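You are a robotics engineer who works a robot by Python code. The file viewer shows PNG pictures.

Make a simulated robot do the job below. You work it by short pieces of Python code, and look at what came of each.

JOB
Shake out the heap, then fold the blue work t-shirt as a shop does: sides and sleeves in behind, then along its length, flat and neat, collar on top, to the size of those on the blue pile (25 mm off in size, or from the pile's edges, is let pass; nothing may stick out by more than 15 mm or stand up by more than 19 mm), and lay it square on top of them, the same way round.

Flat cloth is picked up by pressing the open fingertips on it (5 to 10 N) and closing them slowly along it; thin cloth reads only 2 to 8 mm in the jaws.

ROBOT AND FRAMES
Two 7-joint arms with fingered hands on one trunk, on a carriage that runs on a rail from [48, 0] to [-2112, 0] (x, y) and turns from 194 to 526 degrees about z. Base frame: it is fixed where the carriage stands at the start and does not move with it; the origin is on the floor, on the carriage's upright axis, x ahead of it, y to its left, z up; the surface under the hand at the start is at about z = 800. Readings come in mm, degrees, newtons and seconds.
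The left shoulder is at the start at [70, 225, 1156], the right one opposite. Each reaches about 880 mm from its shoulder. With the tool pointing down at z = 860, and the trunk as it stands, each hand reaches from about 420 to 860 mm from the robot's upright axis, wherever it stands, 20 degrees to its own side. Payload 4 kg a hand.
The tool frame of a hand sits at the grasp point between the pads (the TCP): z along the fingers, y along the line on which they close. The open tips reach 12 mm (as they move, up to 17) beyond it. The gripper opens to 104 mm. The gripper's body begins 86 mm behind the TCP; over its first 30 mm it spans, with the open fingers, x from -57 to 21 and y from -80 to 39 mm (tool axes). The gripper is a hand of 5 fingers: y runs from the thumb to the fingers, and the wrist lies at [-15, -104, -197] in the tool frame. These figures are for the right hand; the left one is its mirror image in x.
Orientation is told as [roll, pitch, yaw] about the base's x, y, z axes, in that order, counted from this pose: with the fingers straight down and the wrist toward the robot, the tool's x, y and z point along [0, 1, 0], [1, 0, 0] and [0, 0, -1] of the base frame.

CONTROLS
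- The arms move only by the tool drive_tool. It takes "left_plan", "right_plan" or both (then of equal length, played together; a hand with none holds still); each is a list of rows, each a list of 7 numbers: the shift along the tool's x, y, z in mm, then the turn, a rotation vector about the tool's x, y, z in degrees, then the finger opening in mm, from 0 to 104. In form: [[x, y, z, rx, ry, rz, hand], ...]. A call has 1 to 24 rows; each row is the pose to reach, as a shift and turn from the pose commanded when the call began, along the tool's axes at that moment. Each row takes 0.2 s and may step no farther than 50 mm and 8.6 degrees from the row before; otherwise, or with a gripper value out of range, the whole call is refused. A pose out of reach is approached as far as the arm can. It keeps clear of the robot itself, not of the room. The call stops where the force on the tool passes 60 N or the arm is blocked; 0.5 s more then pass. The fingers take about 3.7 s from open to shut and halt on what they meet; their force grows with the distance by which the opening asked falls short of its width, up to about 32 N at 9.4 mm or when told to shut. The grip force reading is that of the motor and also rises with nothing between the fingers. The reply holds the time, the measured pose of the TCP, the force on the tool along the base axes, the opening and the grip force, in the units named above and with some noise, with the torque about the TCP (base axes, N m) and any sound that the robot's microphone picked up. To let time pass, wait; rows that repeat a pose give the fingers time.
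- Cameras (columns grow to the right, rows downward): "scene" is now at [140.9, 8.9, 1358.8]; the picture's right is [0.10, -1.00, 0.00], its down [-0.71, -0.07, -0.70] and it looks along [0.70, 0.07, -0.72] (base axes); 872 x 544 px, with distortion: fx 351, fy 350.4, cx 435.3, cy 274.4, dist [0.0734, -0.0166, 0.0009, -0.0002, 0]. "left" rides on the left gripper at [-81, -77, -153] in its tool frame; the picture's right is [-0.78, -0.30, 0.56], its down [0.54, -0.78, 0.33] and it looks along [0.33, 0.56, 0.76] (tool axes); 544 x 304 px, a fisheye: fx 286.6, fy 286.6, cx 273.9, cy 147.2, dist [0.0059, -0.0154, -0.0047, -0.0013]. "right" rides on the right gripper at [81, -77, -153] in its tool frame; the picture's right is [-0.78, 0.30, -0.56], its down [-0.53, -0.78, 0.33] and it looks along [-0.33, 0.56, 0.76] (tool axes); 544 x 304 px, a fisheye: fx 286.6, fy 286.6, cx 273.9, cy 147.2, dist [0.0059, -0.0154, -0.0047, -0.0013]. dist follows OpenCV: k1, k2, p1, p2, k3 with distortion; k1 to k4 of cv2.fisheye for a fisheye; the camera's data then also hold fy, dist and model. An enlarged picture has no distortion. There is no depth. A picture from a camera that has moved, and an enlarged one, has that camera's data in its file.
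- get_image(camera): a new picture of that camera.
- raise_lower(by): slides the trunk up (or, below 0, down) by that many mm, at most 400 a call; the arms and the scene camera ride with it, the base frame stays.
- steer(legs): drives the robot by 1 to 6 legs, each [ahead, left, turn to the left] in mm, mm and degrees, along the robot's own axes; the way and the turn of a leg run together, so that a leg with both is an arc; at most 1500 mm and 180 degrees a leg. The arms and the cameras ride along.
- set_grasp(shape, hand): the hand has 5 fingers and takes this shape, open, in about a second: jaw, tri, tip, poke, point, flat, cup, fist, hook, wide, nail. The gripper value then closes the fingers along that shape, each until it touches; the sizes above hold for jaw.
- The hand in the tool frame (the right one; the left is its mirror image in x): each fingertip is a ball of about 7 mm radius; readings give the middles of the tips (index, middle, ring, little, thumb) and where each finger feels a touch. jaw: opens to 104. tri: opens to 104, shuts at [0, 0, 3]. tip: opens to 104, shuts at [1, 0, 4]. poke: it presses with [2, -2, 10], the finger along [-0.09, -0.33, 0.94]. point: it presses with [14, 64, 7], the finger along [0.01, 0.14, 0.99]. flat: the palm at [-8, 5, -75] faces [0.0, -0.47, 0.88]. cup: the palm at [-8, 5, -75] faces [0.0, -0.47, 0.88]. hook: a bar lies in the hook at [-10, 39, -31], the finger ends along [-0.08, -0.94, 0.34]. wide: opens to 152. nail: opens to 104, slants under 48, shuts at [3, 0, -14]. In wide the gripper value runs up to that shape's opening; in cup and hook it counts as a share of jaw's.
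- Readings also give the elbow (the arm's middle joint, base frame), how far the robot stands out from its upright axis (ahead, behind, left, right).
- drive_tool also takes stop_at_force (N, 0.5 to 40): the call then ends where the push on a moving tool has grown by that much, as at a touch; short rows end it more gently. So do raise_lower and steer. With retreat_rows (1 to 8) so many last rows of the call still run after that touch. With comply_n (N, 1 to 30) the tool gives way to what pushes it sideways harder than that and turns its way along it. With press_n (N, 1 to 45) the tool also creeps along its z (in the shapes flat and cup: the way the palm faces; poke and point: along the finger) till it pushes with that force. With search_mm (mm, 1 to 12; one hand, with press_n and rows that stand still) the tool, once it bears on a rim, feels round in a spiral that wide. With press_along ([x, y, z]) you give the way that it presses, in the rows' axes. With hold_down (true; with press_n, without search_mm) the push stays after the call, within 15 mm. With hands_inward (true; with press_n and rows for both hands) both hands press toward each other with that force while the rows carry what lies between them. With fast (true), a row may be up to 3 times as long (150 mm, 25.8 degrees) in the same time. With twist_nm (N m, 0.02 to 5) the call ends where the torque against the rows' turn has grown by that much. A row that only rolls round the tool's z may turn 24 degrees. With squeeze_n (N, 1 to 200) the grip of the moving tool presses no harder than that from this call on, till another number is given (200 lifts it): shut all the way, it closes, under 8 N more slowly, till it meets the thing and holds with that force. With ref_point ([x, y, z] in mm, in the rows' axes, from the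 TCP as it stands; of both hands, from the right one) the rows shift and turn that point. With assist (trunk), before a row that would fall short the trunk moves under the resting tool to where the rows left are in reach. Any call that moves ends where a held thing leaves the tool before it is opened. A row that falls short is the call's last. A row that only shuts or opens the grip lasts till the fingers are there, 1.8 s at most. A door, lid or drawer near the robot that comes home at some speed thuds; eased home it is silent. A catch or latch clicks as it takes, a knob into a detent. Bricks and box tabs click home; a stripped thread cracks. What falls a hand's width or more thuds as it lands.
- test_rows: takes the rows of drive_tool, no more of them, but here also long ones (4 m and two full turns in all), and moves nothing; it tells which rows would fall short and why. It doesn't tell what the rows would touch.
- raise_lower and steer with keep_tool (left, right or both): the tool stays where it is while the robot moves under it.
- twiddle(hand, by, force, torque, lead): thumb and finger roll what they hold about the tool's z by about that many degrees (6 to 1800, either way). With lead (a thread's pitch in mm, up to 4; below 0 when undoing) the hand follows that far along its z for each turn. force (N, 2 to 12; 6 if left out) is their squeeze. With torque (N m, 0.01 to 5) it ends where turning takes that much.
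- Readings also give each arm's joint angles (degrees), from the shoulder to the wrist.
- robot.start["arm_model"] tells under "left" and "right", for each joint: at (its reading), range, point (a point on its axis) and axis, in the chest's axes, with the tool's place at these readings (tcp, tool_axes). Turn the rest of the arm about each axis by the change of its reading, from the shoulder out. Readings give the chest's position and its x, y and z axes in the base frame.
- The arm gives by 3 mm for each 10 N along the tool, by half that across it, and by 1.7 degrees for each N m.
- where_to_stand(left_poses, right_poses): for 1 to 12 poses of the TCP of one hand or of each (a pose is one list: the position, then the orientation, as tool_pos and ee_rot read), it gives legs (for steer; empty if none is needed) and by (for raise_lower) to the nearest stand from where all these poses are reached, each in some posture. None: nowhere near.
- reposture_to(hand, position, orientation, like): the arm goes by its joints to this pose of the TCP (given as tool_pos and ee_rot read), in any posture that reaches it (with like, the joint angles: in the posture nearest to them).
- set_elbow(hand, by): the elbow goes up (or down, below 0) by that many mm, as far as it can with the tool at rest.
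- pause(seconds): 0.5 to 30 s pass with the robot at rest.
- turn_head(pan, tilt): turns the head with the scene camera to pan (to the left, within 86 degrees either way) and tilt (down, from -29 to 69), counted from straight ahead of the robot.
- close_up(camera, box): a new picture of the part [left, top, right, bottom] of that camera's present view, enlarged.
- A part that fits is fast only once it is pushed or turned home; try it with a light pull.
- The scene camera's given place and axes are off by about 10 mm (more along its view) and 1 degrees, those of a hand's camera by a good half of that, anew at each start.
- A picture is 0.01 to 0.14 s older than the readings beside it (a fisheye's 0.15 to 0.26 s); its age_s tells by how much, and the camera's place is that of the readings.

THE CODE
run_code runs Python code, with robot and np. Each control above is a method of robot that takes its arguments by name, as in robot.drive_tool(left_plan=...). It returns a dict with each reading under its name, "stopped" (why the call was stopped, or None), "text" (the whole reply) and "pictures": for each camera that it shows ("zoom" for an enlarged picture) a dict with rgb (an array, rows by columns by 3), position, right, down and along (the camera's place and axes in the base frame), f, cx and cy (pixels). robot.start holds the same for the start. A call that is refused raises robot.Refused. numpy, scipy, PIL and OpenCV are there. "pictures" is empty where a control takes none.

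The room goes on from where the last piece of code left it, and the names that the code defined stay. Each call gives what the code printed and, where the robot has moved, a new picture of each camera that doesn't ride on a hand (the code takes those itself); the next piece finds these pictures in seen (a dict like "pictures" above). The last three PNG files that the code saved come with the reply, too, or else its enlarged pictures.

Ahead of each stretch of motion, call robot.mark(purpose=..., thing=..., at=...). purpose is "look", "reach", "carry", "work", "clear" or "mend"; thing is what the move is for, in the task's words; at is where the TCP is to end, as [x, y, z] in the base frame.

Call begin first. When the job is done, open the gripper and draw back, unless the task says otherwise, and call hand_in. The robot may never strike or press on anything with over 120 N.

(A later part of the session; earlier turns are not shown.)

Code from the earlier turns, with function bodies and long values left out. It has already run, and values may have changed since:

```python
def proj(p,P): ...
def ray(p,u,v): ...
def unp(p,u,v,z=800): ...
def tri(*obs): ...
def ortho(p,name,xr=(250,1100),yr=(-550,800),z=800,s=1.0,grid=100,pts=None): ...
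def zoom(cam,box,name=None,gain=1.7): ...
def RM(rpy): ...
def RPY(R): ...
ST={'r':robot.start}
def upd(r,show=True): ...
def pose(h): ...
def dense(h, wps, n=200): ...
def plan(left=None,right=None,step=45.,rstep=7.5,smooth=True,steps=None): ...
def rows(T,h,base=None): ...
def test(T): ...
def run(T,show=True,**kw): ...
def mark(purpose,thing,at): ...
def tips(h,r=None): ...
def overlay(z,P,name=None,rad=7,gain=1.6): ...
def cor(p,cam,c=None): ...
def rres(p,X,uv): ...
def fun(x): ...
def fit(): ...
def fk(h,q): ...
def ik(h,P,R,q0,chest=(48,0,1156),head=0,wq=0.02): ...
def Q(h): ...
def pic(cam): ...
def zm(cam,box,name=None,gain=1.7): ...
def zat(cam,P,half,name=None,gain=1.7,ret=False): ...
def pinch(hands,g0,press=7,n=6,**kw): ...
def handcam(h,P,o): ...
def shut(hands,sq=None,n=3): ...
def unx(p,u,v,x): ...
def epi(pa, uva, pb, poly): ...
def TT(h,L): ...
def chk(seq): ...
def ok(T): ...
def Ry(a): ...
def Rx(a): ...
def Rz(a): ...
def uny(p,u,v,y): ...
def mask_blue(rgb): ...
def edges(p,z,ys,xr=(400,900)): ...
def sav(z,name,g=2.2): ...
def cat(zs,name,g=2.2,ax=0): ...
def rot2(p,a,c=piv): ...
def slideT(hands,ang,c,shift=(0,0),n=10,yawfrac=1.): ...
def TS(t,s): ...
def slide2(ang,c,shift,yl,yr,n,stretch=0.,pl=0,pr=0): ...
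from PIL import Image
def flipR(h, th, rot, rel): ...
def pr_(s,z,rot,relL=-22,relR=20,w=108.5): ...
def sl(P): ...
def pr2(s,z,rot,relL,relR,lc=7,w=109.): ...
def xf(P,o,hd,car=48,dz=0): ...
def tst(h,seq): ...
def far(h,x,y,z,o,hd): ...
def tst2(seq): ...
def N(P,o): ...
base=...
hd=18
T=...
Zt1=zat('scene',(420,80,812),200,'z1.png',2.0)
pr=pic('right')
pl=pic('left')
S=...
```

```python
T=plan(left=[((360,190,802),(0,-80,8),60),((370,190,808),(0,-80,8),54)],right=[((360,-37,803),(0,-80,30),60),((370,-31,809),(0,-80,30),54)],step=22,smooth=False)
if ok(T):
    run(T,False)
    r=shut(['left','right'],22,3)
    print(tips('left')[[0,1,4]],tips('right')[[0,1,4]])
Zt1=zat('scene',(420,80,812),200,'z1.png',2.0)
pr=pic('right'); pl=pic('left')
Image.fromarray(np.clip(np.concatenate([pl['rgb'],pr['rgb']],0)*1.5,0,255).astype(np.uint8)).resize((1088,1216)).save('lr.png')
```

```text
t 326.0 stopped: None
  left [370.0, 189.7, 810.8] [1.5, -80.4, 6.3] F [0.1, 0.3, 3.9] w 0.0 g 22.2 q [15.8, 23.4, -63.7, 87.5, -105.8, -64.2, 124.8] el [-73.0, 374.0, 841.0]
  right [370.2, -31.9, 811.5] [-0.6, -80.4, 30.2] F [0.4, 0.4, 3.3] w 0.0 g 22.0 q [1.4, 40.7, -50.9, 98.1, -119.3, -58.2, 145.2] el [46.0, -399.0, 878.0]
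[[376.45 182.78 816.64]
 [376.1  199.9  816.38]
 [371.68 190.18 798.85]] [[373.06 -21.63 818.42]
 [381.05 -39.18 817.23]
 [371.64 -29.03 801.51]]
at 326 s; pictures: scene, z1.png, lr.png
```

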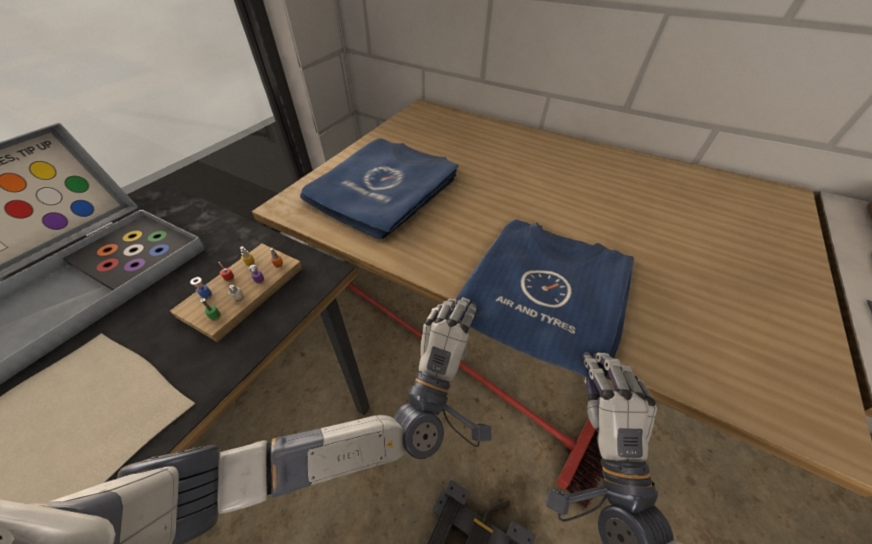

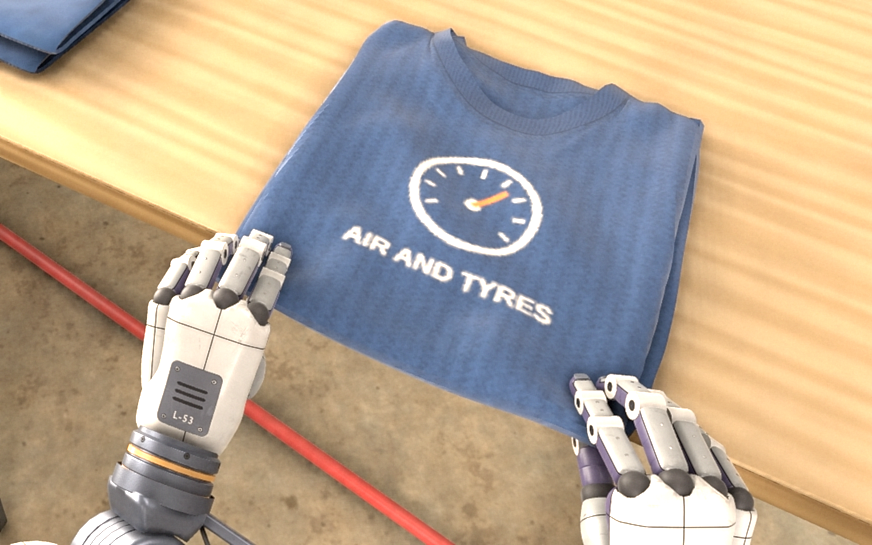

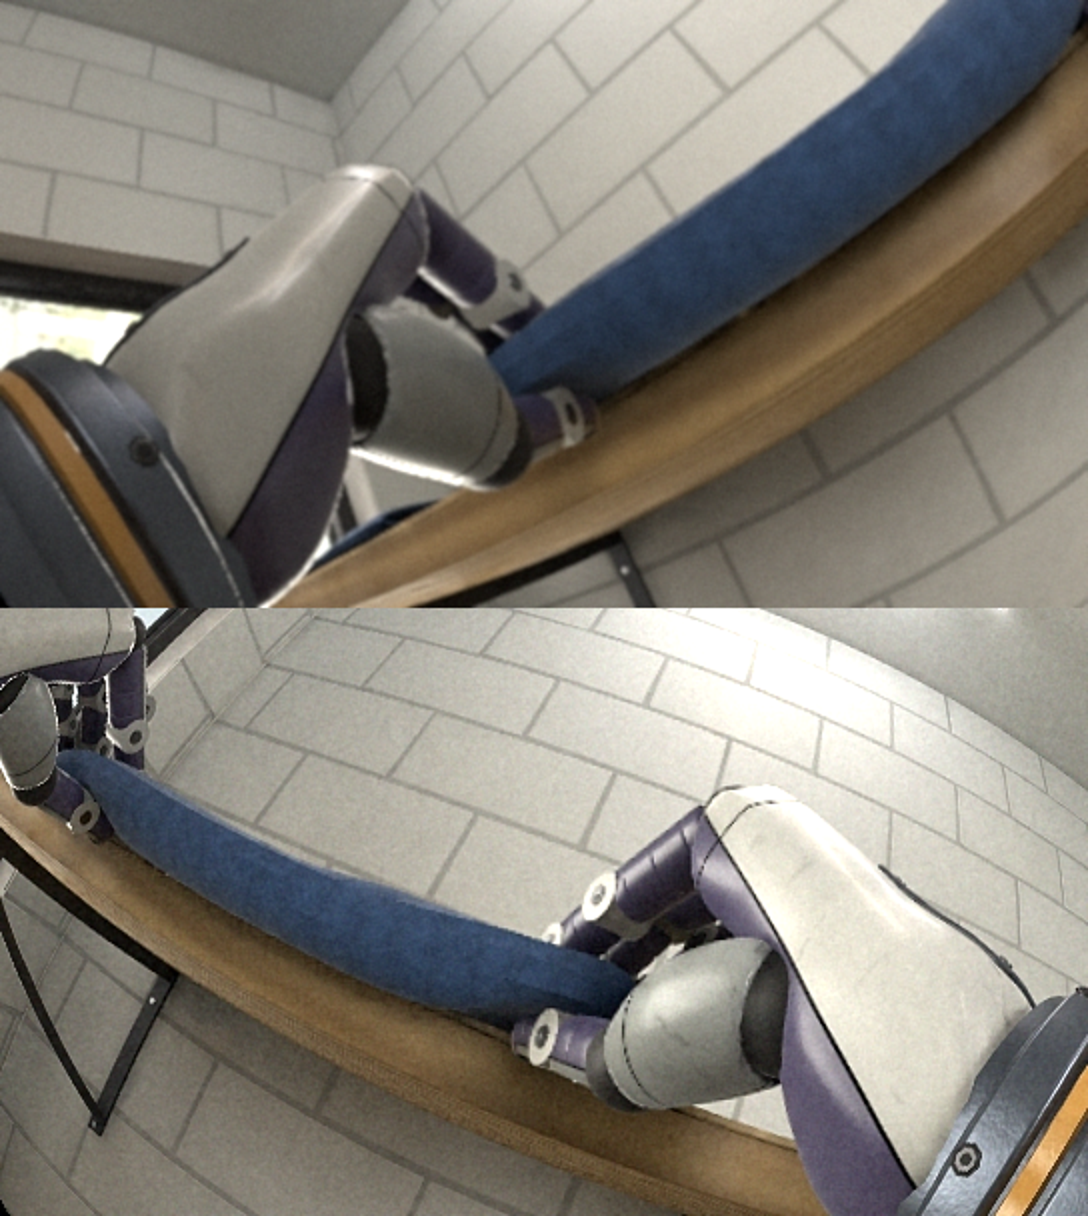

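```python
cx,cy,ch_=ST['r']['robot x, y, heading']; Cn=np.array([cx,0,0.])
EL=xf((770,667,1205),(0,-60,14),18); ER=xf((760,446,1205),(0,-60,37),18); print(EL[0],ER[0])
Lw=[((390,190,870),(0,-62,7),0),((490,192,1010),(0,-45,7),0),((600,198,1140),(0,-42,7),0),((622,260,1205),(0,-46,7),0),((625,560,1208),(0,-57,10),0),(EL[0],EL[1],0)]
Rw=[((390,-32,870),(0,-62,30),0),((490,-30,1010),(0,-45,30),0),((600,-24,1140),(0,-42,30),0),((620,38,1205),(0,-46,30),0),((605,339,1208),(0,-57,33),0),(ER[0],ER[1],0)]
T=plan(left=Lw,right=Rw,steps=[22,36,36,30,36,20])
mark('carry','blue work t-shirt (folded, to the blue pile)',(489,460,848))
print(len(T['left']))
if ok(T): run(T)
Zt1=zat('scene',(630,500,1020),260,'z1.png',2.0)
```

```text
[ 613.47  621.68 1205.  ] [ 590.   401.7 1205. ]
30
t 333.9 stopped: None
  left [614.3, 622.6, 1204.0] [0.0, -59.9, 10.3] F [-0.1, -0.6, -0.5] w 0.0 g 9.3 q [83.0, 30.7, -38.6, 33.3, 92.0, -16.5, -44.6] el [113.0, 467.0, 1125.0]
  right [591.1, 402.0, 1204.8] [-0.4, -60.1, 33.8] F [0.0, 0.8, -0.8] w 0.0 g 9.6 q [93.9, -16.2, -80.3, 33.7, -5.7, -30.5, 86.3] el [257.0, -11.0, 1171.0]
at 334 s; pictures: scene, z1.png
```

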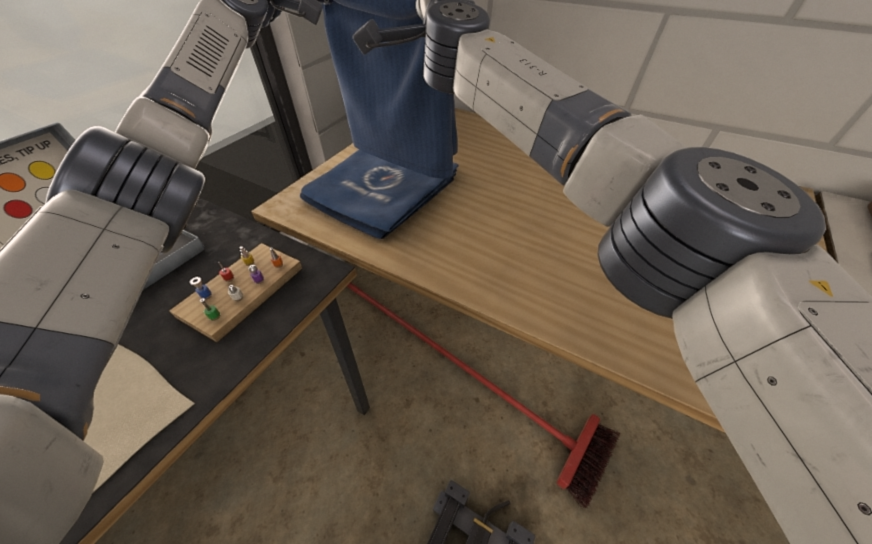

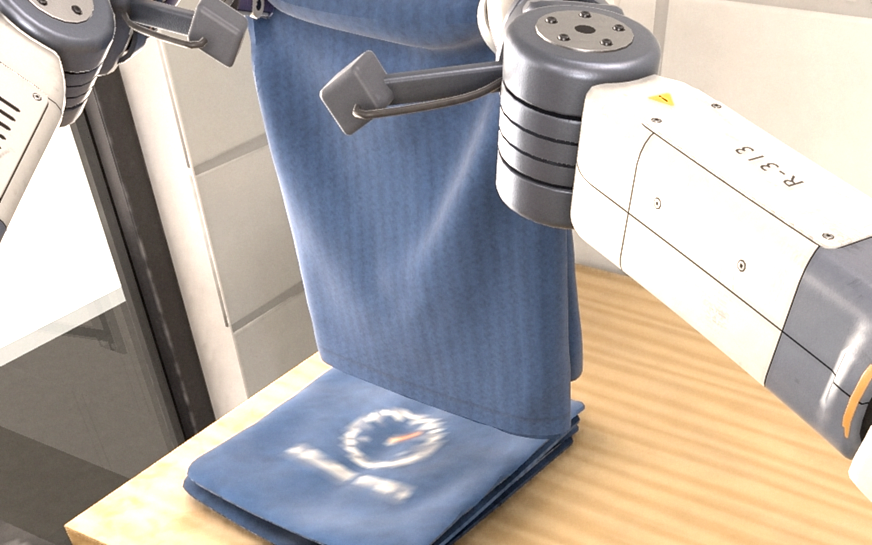

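```python
pr=pic('right'); pl=pic('left')
Image.fromarray(np.clip(np.concatenate([pl['rgb'],pr['rgb']],0)*1.5,0,255).astype(np.uint8)).resize((1088,1216)).save('lr.png')
print(ST['r']['text'][:1500])
Zh1=zm('scene',[320,90,500,200],'z2.png',2.2)
```

```text
time: 333.9
left_tool_pos: [614.3, 622.6, 1204.0]
left_ee_rot: [0.0, -59.9, 10.3]
left_wrist_force: [-0.1, -0.6, -0.5]
left_moment: [-0.02, -0.03, -0.04]
left_gripper_width: 0.0
left_grasp_force: 9.3
left_shape: jaw
left_fingertips: [[-5.2, 3.0, 4.0], [10.9, 4.1, 6.0], [28.0, 0.3, 1.1], [42.3, 1.9, -12.5], [0.6, -14.6, 3.7]]
left_joint angles: [83.0, 30.7, -38.6, 33.3, 92.0, -16.5, -44.6]
left_elbow: [113.0, 467.0, 1125.0]
right_tool_pos: [591.1, 402.0, 1204.8]
right_ee_rot: [-0.4, -60.1, 33.8]
right_wrist_force: [0.0, 0.8, -0.8]
right_moment: [-0.01, -0.01, -0.07]
right_gripper_width: 0.0
right_grasp_force: 9.6
right_shape: jaw
right_fingertips: [[5.3, 8.2, 6.4], [-10.8, 4.4, 5.4], [-27.3, -1.5, 0.8], [-42.7, 1.1, -12.0], [2.4, -11.3, 5.5]]
right_joint angles: [93.9, -16.2, -80.3, 33.7, -5.7, -30.5, 86.3]
right_elbow: [257.0, -11.0, 1171.0]
left joints allow a turn about the tool's z of: [0.0, 0.0]
right joints allow a turn about the tool's z of: [10.0, -40.0]
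trunk travel left (down, up): [-641.0, 299.0]
robot x, y, heading: [-147.9, 1.2, 14.5]
stands out: [910.0, 2150.0, 660.0, 290.0]
chest position: [-147.9, -0.0, 1145.7]
chest axes: [[0.9686, 0.2485, -0.0002], [-0.2485, 0.9686, 0.0], [0.0002, 0.0, 1.0]]
head pan, tilt: [14.9, 48.0]
at 334 s; pictures: lr.png, z2.png
```

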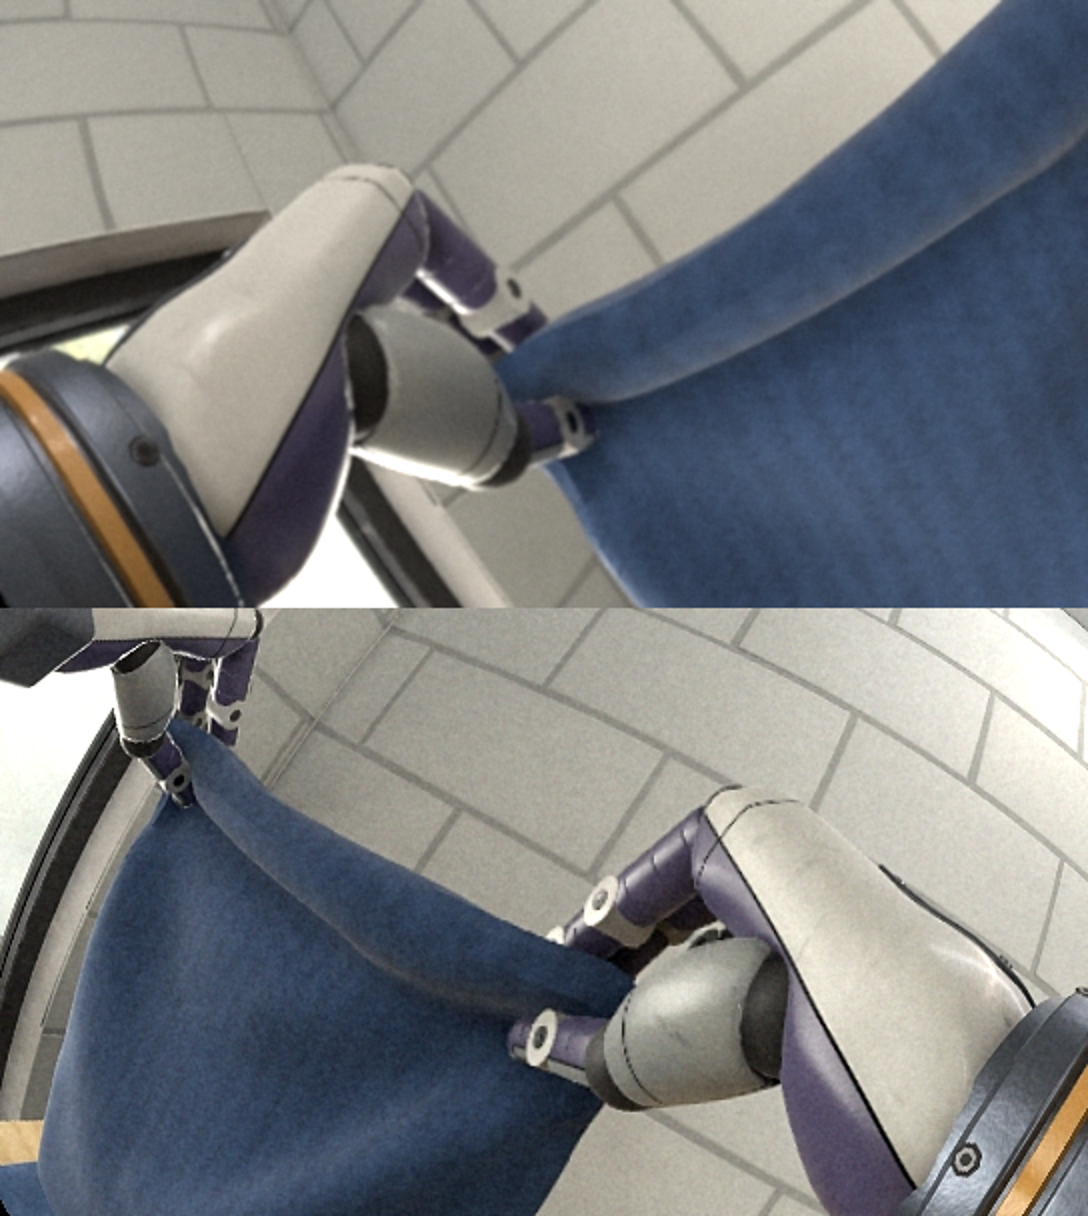

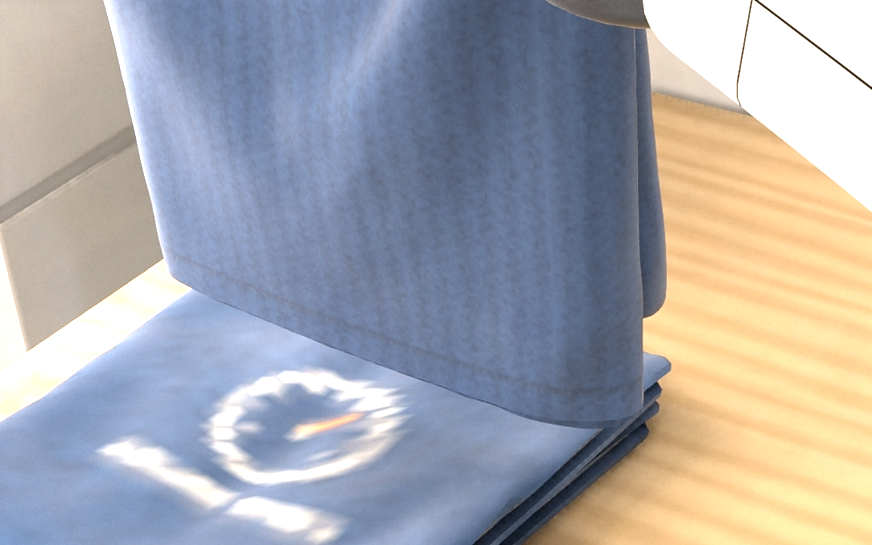

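```python
for z in (900,912,924): print(z,[unp(Zh1,*uv,z)[:2].round().tolist() for uv in [(172,275),(380,368),(635,420),(655,315)]])
r=upd(robot.steer(legs=[[194,-54,3.5]])); print(r['robot x, y, heading'],r['chest position'])
Zh2=zat('scene',(790,555,880),150,'z2.png',2.2)
```

```text
900 [[623.0, 632.0], [602.0, 491.0], [624.0, 364.0], [713.0, 399.0]]
912 [[606.0, 617.0], [586.0, 480.0], [607.0, 356.0], [694.0, 390.0]]
924 [[589.0, 602.0], [569.0, 468.0], [590.0, 348.0], [674.0, 381.0]]
t 336.7 stopped: None
  left [766.6, 671.1, 1204.5] [0.0, -60.0, 14.1] F [-0.2, -0.4, -0.3] w 0.0 g 9.2 q [83.0, 30.7, -38.6, 33.3, 92.0, -16.5, -44.5] el [277.0, 483.0, 1125.0]
  right [758.2, 449.9, 1204.9] [-0.4, -60.1, 37.6] F [0.0, 0.4, -0.8] w 0.0 g 10.1 q [93.8, -16.3, -80.3, 33.5, -5.9, -30.4, 86.4] el [453.0, 16.0, 1171.0]
[47.0, -1.9, 18.1] [47.4, -0.3, 1145.7]
at 337 s; pictures: scene, z2.png
```

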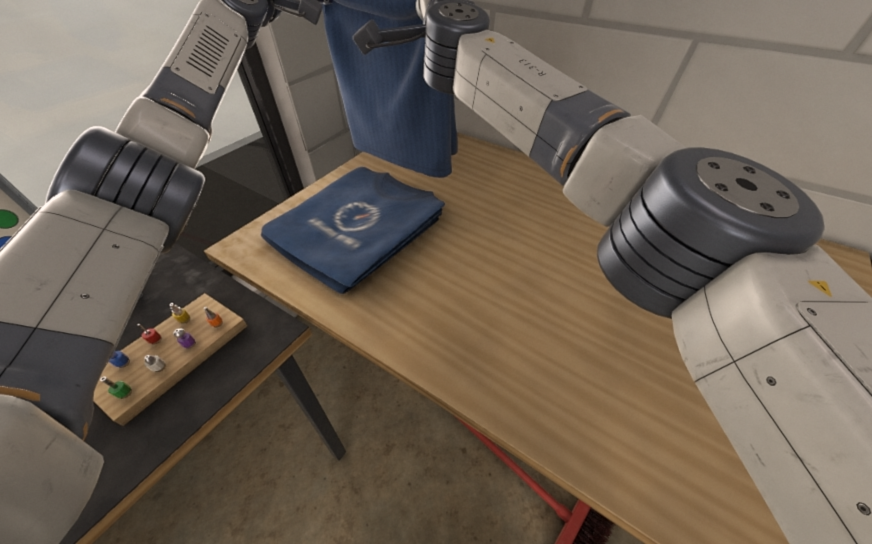

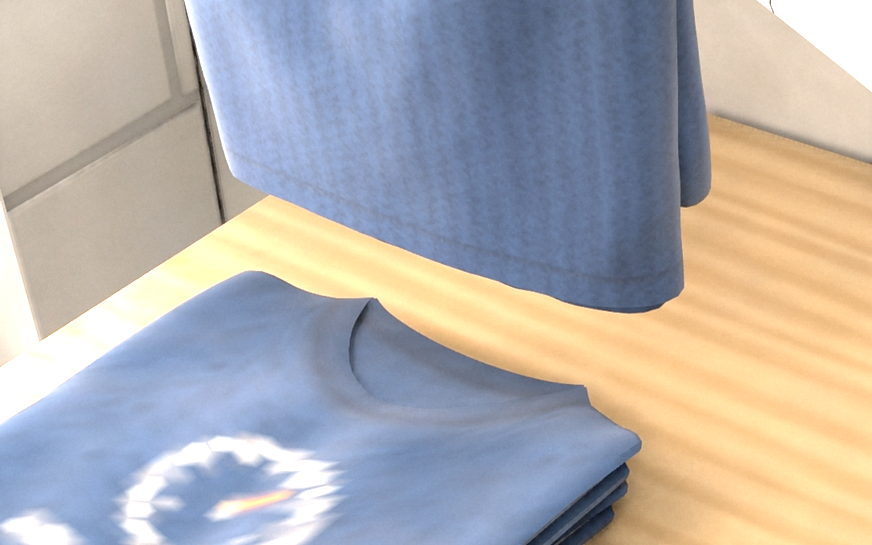

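```python
for z in (900,906,912,918): print(z,[unp(Zh2,*uv,z)[:2].round().tolist() for uv in [(234,176),(400,250),(560,300),(680,293),(700,203)]])
print('pile now',[unp(Zh2,*uv,z)[:2].round().tolist() for uv,z in [((373,298),826),((585,385),824),((640,440),827),((255,271),830),((222,511),832)]])
def reach(h,y,z,pitch,yaw):
    lo,hi=760,830
    for _ in range(6):
        m=(lo+hi)/2
        t=robot.test_rows(**{h+'_plan':rows([(np.array([m,y,z]),RM((0,pitch,yaw)),0.)],h)})['text']
        if 'every row' in t: lo=m
        else: hi=m
    return round(lo)
for pitch in (-62,-72):
    print(pitch,'L',[(yw,reach('left',667,1135,pitch,yw)) for yw in (10,15,20)],'R',[(yw,reach('right',446,1135,pitch,yw)) for yw in (33,38,43)])
```

```text
900 [[779.0, 677.0], [769.0, 559.0], [776.0, 467.0], [814.0, 421.0], [894.0, 457.0]]
906 [[771.0, 669.0], [761.0, 552.0], [768.0, 461.0], [806.0, 416.0], [884.0, 452.0]]
912 [[763.0, 661.0], [753.0, 546.0], [760.0, 456.0], [797.0, 412.0], [875.0, 446.0]]
918 [[755.0, 652.0], [746.0, 539.0], [752.0, 451.0], [789.0, 407.0], [865.0, 441.0]]
pile now [[817.0, 621.0], [816.0, 477.0], [787.0, 425.0], [796.0, 690.0], [621.0, 560.0]]
-62 L [(10, 790), (15, 800), (20, 809)] R [(33, 784), (38, 793), (43, 796)]
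-72 L [(10, 783), (15, 795), (20, 804)] R [(33, 774), (38, 784), (43, 790)]
at 340 s; pictures: scene
```

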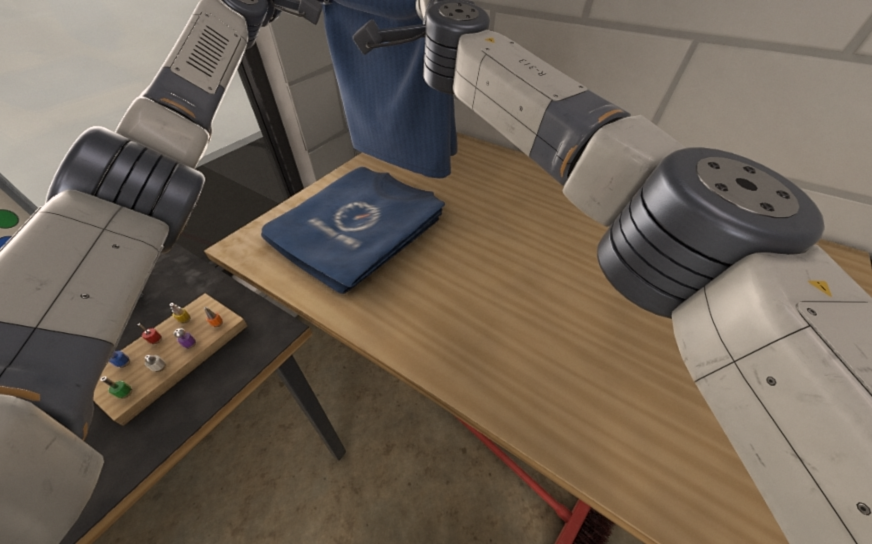

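```python
Lw=[((795,668,1165),(0,-62,16),0),((796,668,1140),(0,-62,16),0),((789,668,1126),(0,-62,15),0)]
Rw=[((786,447,1165),(0,-62,38),0),((787,447,1140),(0,-62,38),0),((780,447,1126),(0,-62,38),0)]
T=plan(left=Lw,right=Rw,steps=[12,9,8],smooth=False)
if ok(T): run(T)
Zh2=zat('scene',(790,555,860),150,'z2.png',2.2)
```

```text
t 342.7 stopped: None
  left [789.5, 668.0, 1125.2] [0.2, -61.7, 15.1] F [0.1, -0.6, -0.5] w 0.0 g 9.9 q [76.5, 21.8, -15.7, 24.0, 108.0, -16.7, -84.7] el [304.0, 448.0, 1090.0]
  right [780.4, 446.6, 1125.4] [0.3, -61.9, 37.9] F [0.1, 1.1, -0.6] w 0.0 g 9.7 q [86.8, -17.5, -85.2, 27.0, -27.4, -25.9, 109.2] el [449.0, 22.0, 1129.0]
at 343 s; pictures: scene, z2.png
```

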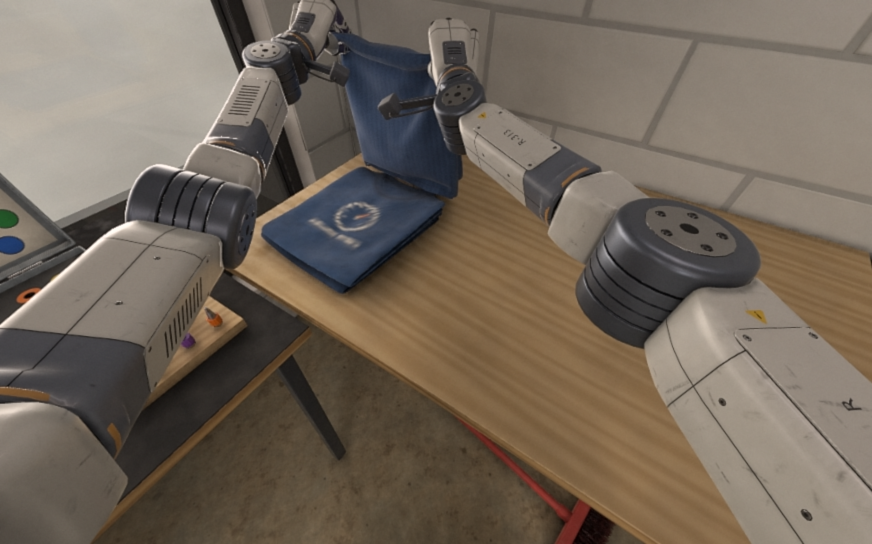

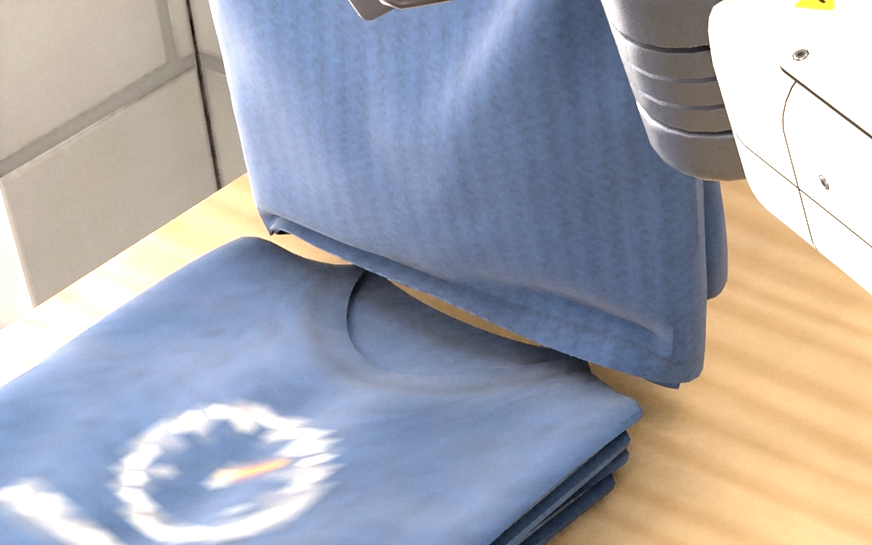

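```python
Zh3=zm('scene',[355,145,470,215],'z3.png',2.2)
for z in (822,830,840): print(z,[unp(Zh2,*uv,z)[:2].round().tolist() for uv in [(270,233),(370,272),(470,315),(570,356),(678,387),(712,297)]])
```

```text
822 [[815.0, 694.0], [815.0, 621.0], [812.0, 550.0], [811.0, 484.0], [819.0, 422.0], [901.0, 449.0]]
830 [[805.0, 684.0], [805.0, 613.0], [802.0, 542.0], [801.0, 477.0], [809.0, 416.0], [890.0, 443.0]]
840 [[793.0, 672.0], [793.0, 602.0], [790.0, 533.0], [789.0, 469.0], [797.0, 410.0], [876.0, 436.0]]
at 343 s; pictures: z3.png
```

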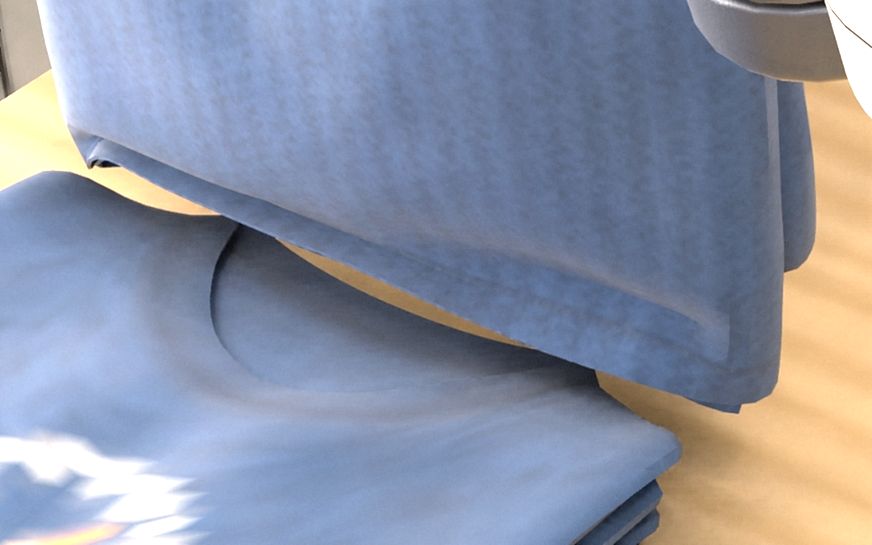

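```python
def LR(x,y,z,pl_,pr_,yl,yr): return ((x+4.7,y+110.7,z),(0,pl_,yl),0),((x-4.7,y-110.7,z),(0,pr_,yr),0)
W=[LR(785,557.5,1139,-62,-62,15,38),LR(766,558,1133,-61,-61,14,37),LR(745,559,1124,-59,-59,13,36)]
T=plan(left=[w[0] for w in W],right=[w[1] for w in W],steps=[7,10,11],smooth=False)
mark('mend','blue work t-shirt (hem edge turned under)',W[-1][1][0])
if ok(T): run(T)
Zh3=zm('scene',[345,135,480,220],'z3.png',2.2)
```

```text
t 345.7 stopped: None
  left [749.8, 669.6, 1124.4] [-0.1, -59.5, 12.9] F [0.1, -0.5, -0.4] w 0.0 g 10.5 q [70.4, 34.7, -34.8, 43.4, 98.7, -13.5, -50.7] el [248.0, 496.0, 1066.0]
  right [740.5, 449.0, 1123.6] [0.1, -58.9, 35.7] F [0.1, 0.3, -0.9] w 0.0 g 10.1 q [87.3, -13.6, -86.2, 42.7, -13.1, -38.8, 95.6] el [463.0, 4.0, 1132.0]
at 346 s; pictures: scene, z3.png
```

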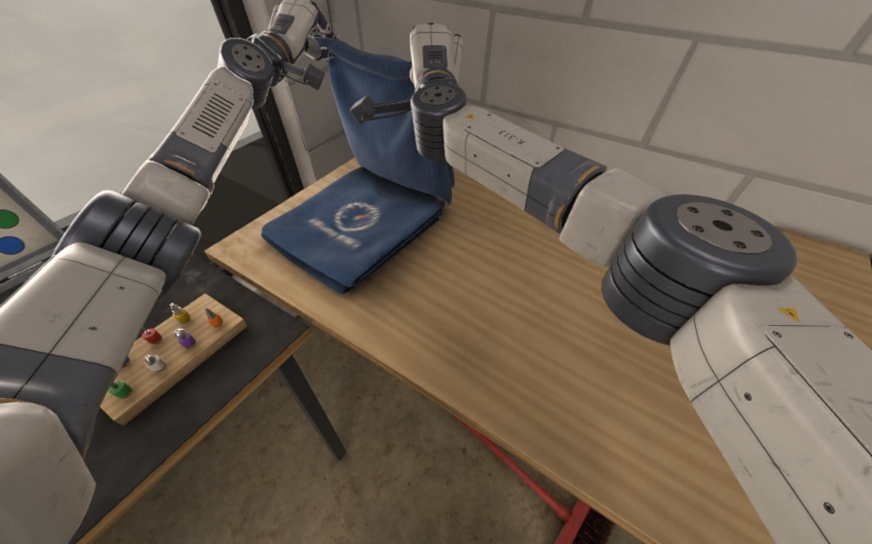

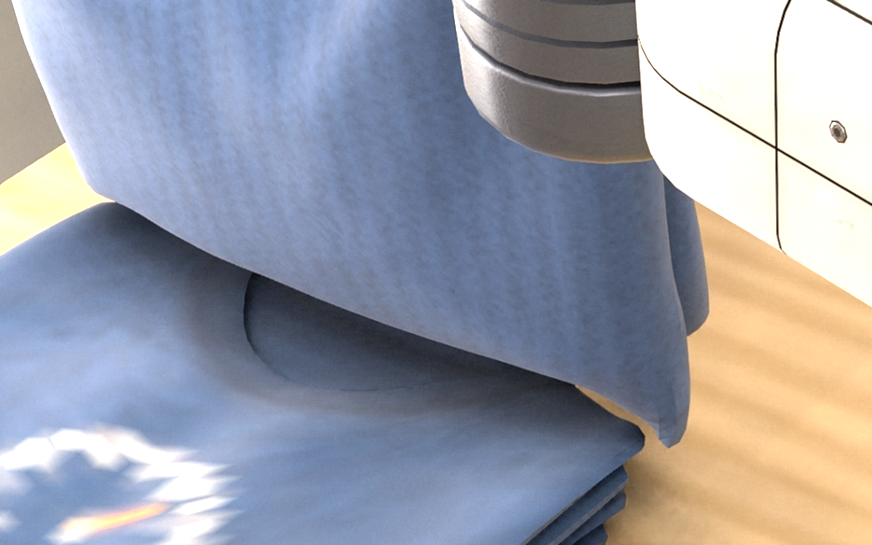

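```python
z1_=zm('scene',[425,180,470,212],None,1); z2_=zm('scene',[350,150,395,182],None,1)
cat([z1_,z2_],'zz.png',2.4,0)
for z in (815,825,835,845): print(z,[unp(Zh3,*uv,z)[:2].round().tolist() for uv in [(90,190),(250,272),(420,337),(577,386),(668,447),(697,332)]])
```

```text
815 [[816.0, 724.0], [805.0, 627.0], [806.0, 541.0], [814.0, 471.0], [800.0, 421.0], [871.0, 451.0]]
825 [[804.0, 711.0], [793.0, 616.0], [794.0, 533.0], [802.0, 463.0], [789.0, 414.0], [858.0, 444.0]]
835 [[792.0, 699.0], [781.0, 606.0], [783.0, 524.0], [790.0, 456.0], [777.0, 408.0], [845.0, 436.0]]
845 [[780.0, 687.0], [770.0, 596.0], [771.0, 515.0], [778.0, 448.0], [765.0, 401.0], [833.0, 429.0]]
at 346 s; pictures: zz.png
```

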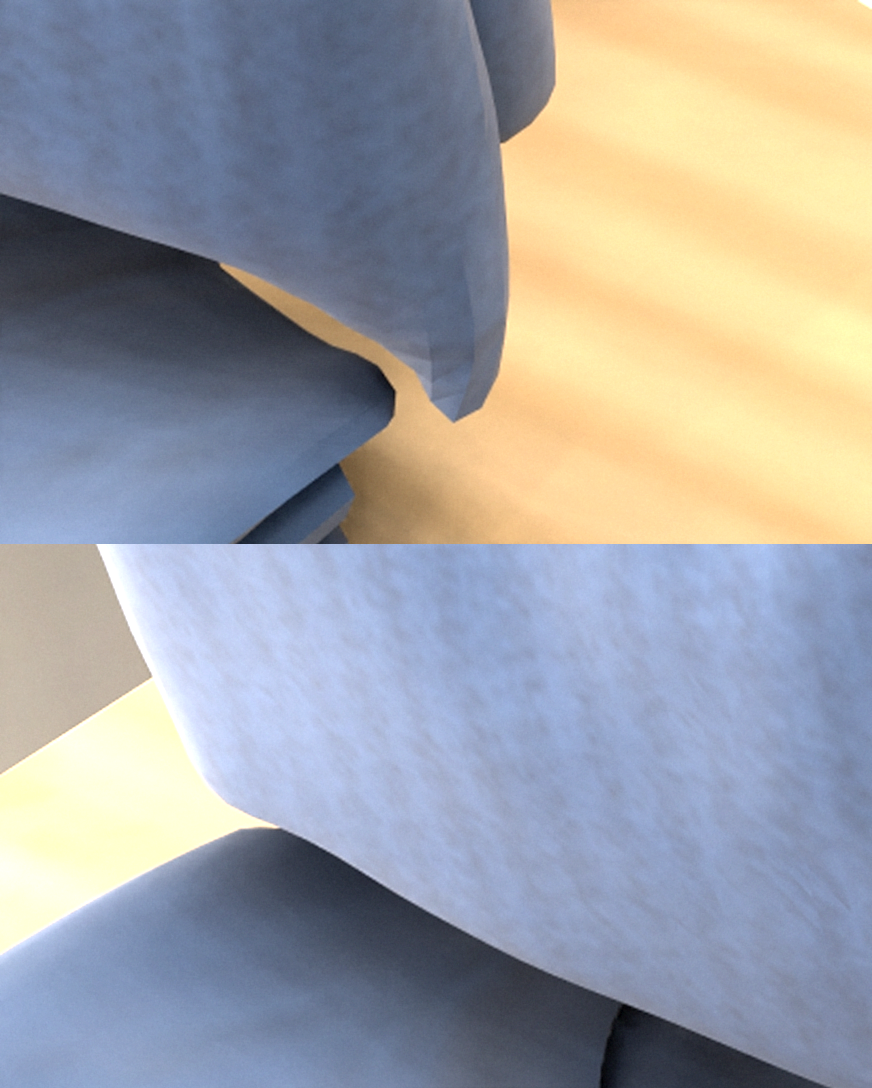

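```python
W=[LR(720,560,1101,-56,-57,12,35),LR(688,561.5,1068,-52,-54,11,34),LR(645,563.5,1022,-48,-52,10,33)]
T=plan(left=[w[0] for w in W],right=[w[1] for w in W],step=22)
mark('carry','blue work t-shirt (lay it on the blue pile)',(489,460,850))
if ok(T):
    run(T,False)
    r=upd(robot.steer(legs=[[0,0,12]],keep_tool='both')); print(r['robot x, y, heading'],r['chest position'])
Zh2=zat('scene',(700,555,860),200,'z2.png',2.2)
ps=pic('scene')
```

```text
t 350.5 stopped: None
  left [648.0, 674.1, 1022.8] [-0.3, -47.6, 10.4] F [0.2, -0.5, -0.4] w 0.0 g 10.3 q [65.3, 32.4, -44.2, 51.8, 93.5, -19.6, -39.1] el [146.0, 514.0, 1036.0]
  right [640.7, 452.3, 1021.9] [0.1, -52.4, 33.2] F [-0.1, 0.9, 0.0] w 0.0 g 10.2 q [77.7, 4.5, -88.0, 76.4, -12.2, -68.9, 91.8] el [513.0, 3.0, 1074.0]
[51.5, 0.3, 30.0] [48.2, -0.5, 1145.7]
at 351 s; pictures: scene, z2.png
```

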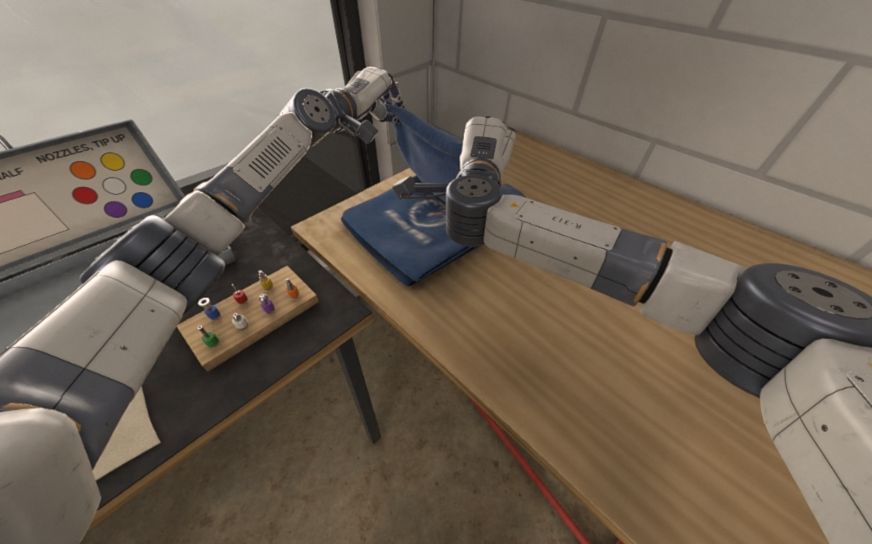

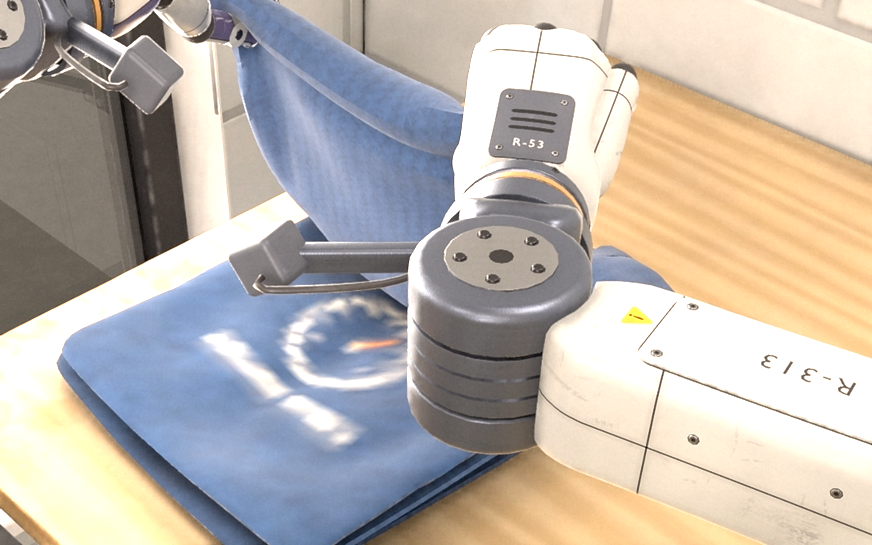

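```python
Pd=zm('scene',[330,190,450,295],'pd.png',2.2)
print('board',[unp(ps,*uv,800)[:2].round().tolist() for uv in [(288,266),(318,297),(208,368),(178,325)]])
print('pegs',[unp(ps,*uv,835)[:2].round().tolist() for uv in [(288,281),(262,272),(263,296),(203,329),(205,303)]])
W=[LR(580,566.5,958,-47,-52,8,31),LR(535,568.5,905,-47,-53,7,30),LR(512,569.5,876,-47,-54,6,29)]
T=plan(left=[w[0] for w in W],right=[w[1] for w in W],step=20)
if ok(T): run(T)
Zh2=zat('scene',(660,555,850),200,'z2.png',2.2)
pr=pic('right'); pl=pic('left')
Image.fromarray(np.clip(np.concatenate([pl['rgb'],pr['rgb']],0)*1.5,0,255).astype(np.uint8)).resize((1088,1216)).save('lr.png')
```

```text
board [[315.0, 672.0], [313.0, 557.0], [108.0, 553.0], [106.0, 674.0]]
pegs [[285.0, 600.0], [262.0, 654.0], [236.0, 598.0], [134.0, 600.0], [158.0, 653.0]]
t 353.5 stopped: None
  left [516.6, 680.1, 875.4] [0.1, -47.2, 6.0] F [1.0, -0.6, -0.1] w 0.0 g 9.5 q [34.0, 38.4, -19.3, 64.9, 113.7, -27.1, -72.3] el [36.0, 491.0, 932.0]
  right [507.3, 459.0, 875.9] [0.3, -54.0, 28.5] F [0.0, 0.6, 0.3] w 0.0 g 9.7 q [56.9, -8.6, -92.8, 70.7, -33.8, -84.1, 98.4] el [427.0, 42.0, 963.0]
at 354 s; pictures: scene, pd.png, z2.png, lr.png
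```

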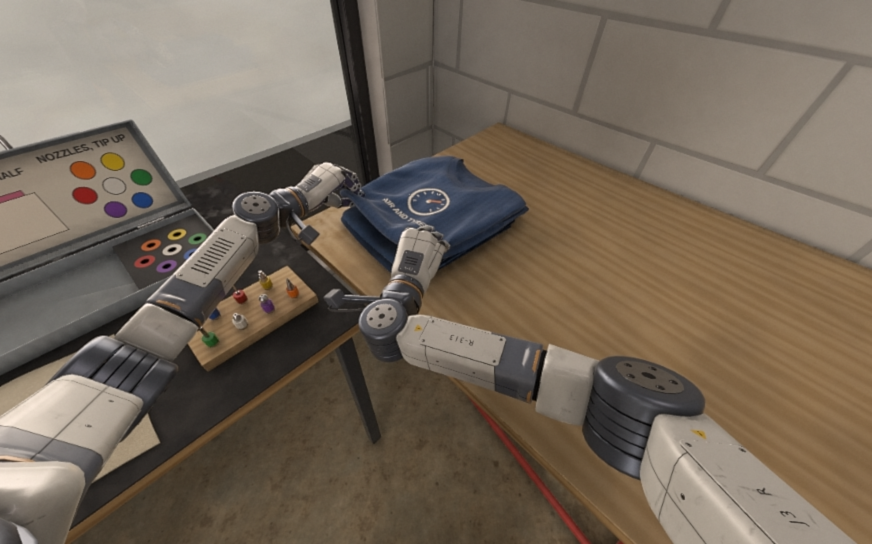

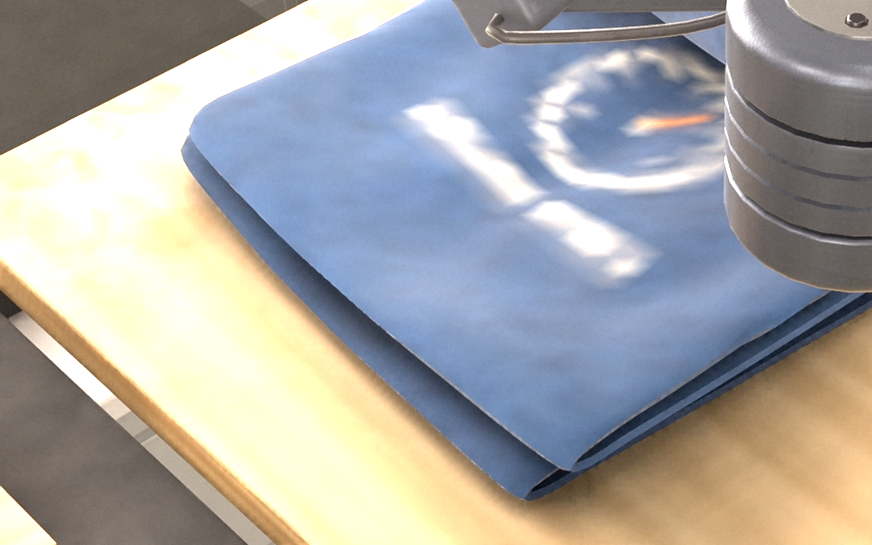

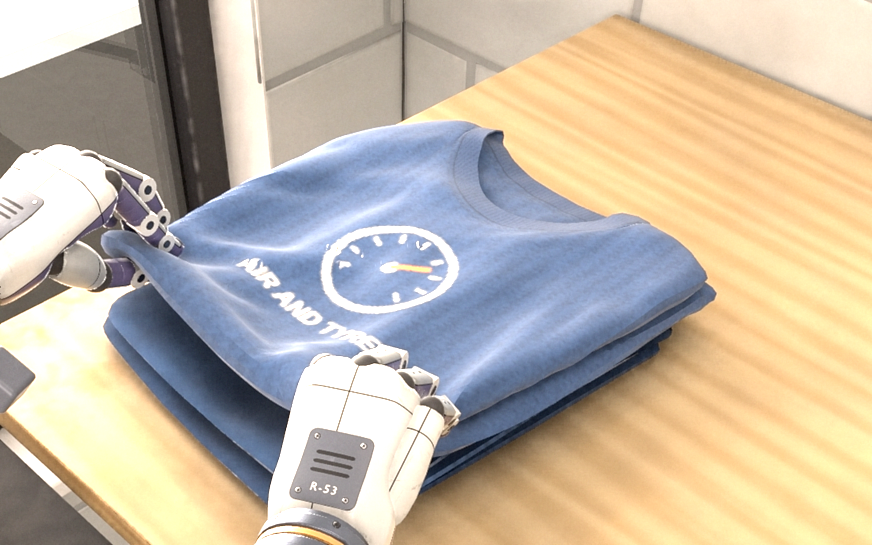

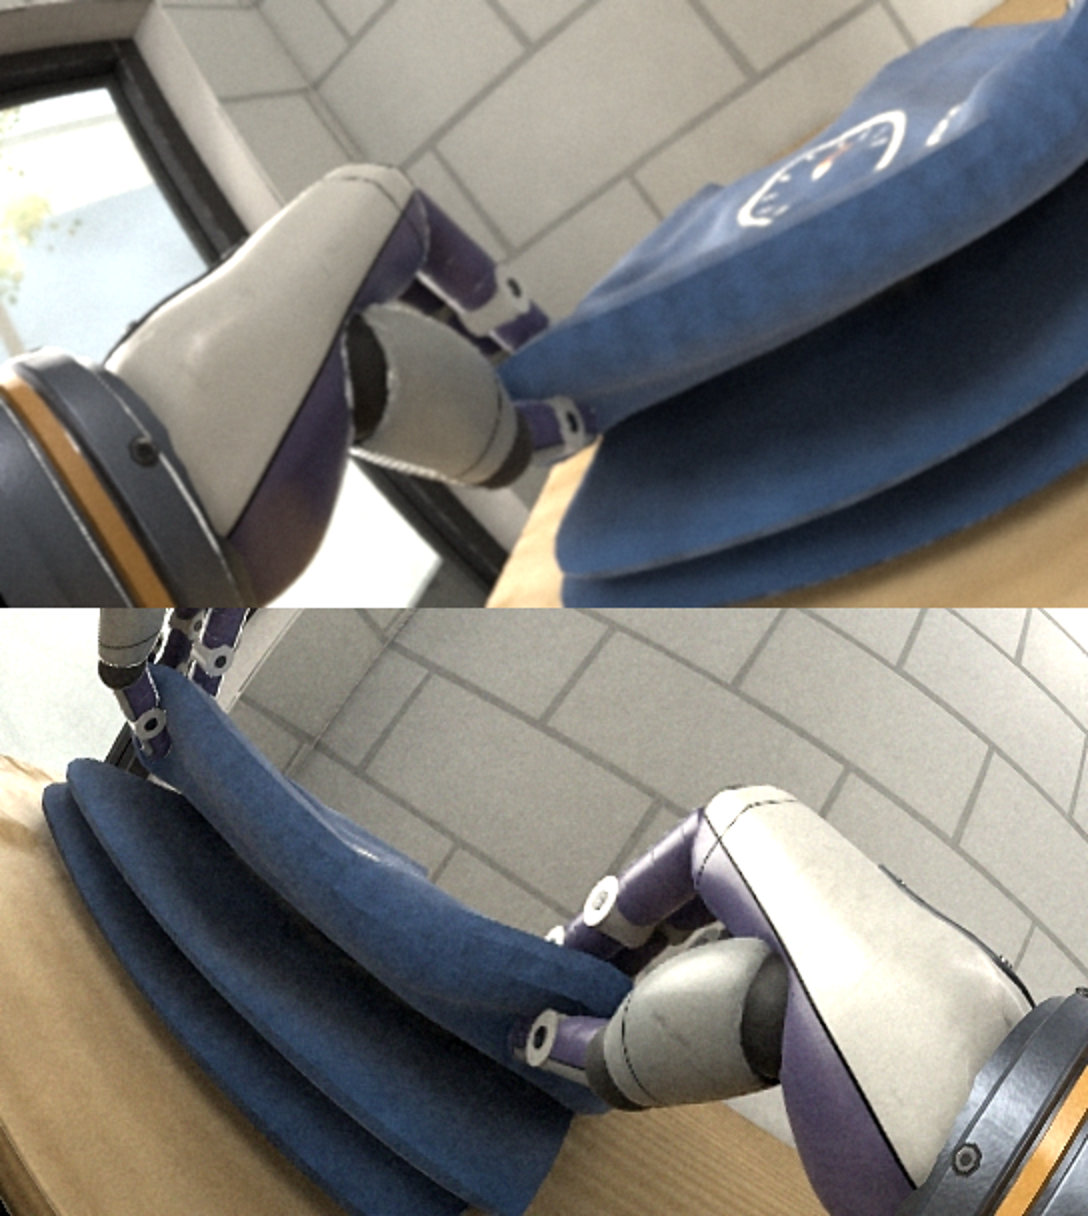

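```python
print('hub',tri((Zh2,389,267),(pl,822/2,170/2)))
for z in (835,842,850): print(z,'neck',[unp(Zh2,*uv,z)[:2].round().tolist() for uv in [(502,132),(620,214),(555,195)]],'shR',unp(Zh2,706,277,z)[:2].round(),'shL',unp(Zh2,455,121,z)[:2].round())
for z in (828,835): print(z,'hem leaf right edge',[unp(Zh2,*uv,z)[:2].round().tolist() for uv in [(716,295),(620,352),(540,405),(440,455)]])
for z in (840,848): print(z,'top leaf right edge',[unp(Zh2,*uv,z)[:2].round().tolist() for uv in [(706,281),(620,334),(540,378),(465,418)]])
for z in (842,850,858): print(z,'left sil',[unp(Zh2,*uv,z)[:2].round().tolist() for uv in [(175,222),(245,182),(330,140),(410,122)]])
print('pile near',[unp(Pd,*uv,z)[:2].round().tolist() for uv,z in [((190,133),824),((300,255),824),((430,367),824),((572,470),824),((182,150),808),((528,499),806)]])
print('pile nearL tri',tri((Pd,190,133),(pl,557/2,560/2),(pr,68/2,(770-608)/2)))
print('pile nearR tri',tri((Pd,572,470),(pr,520/2,(1216-608)/2)))
Ze=zm('scene',[430,170,540,280],'ze.png',2.2)
```

```text
hub (array([624.3 , 566.97, 864.41]), [0.0, 0.0])
835 neck [[852.0, 664.0], [828.0, 519.0], [812.0, 572.0]] shR [810. 426.] shL [836. 704.]
842 neck [[843.0, 656.0], [819.0, 514.0], [803.0, 565.0]] shR [801. 421.] shL [827. 696.]
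850 neck [[832.0, 647.0], [809.0, 507.0], [793.0, 558.0]] shR [791. 416.] shL [817. 686.]
828 hem leaf right edge [[806.0, 412.0], [706.0, 422.0], [625.0, 426.0], [545.0, 440.0]]
835 hem leaf right edge [[798.0, 408.0], [698.0, 418.0], [619.0, 421.0], [540.0, 435.0]]
840 top leaf right edge [[800.0, 420.0], [708.0, 426.0], [634.0, 435.0], [571.0, 443.0]]
848 top leaf right edge [[790.0, 415.0], [700.0, 421.0], [627.0, 430.0], [565.0, 438.0]]
842 left sil [[569.0, 741.0], [641.0, 747.0], [731.0, 746.0], [799.0, 721.0]]
850 left sil [[562.0, 731.0], [634.0, 736.0], [722.0, 736.0], [789.0, 711.0]]
858 left sil [[556.0, 721.0], [626.0, 726.0], [713.0, 726.0], [779.0, 701.0]]
pile near [[479.0, 705.0], [465.0, 605.0], [462.0, 517.0], [465.0, 438.0], [479.0, 716.0], [453.0, 450.0]]
pile nearL tri (array([476.58, 695.44, 833.38]), [2.5, 4.9, 3.1])
pile nearR tri (array([460.86, 432.72, 832.28]), [0.5, 0.5])
at 355 s; pictures: ze.png
```

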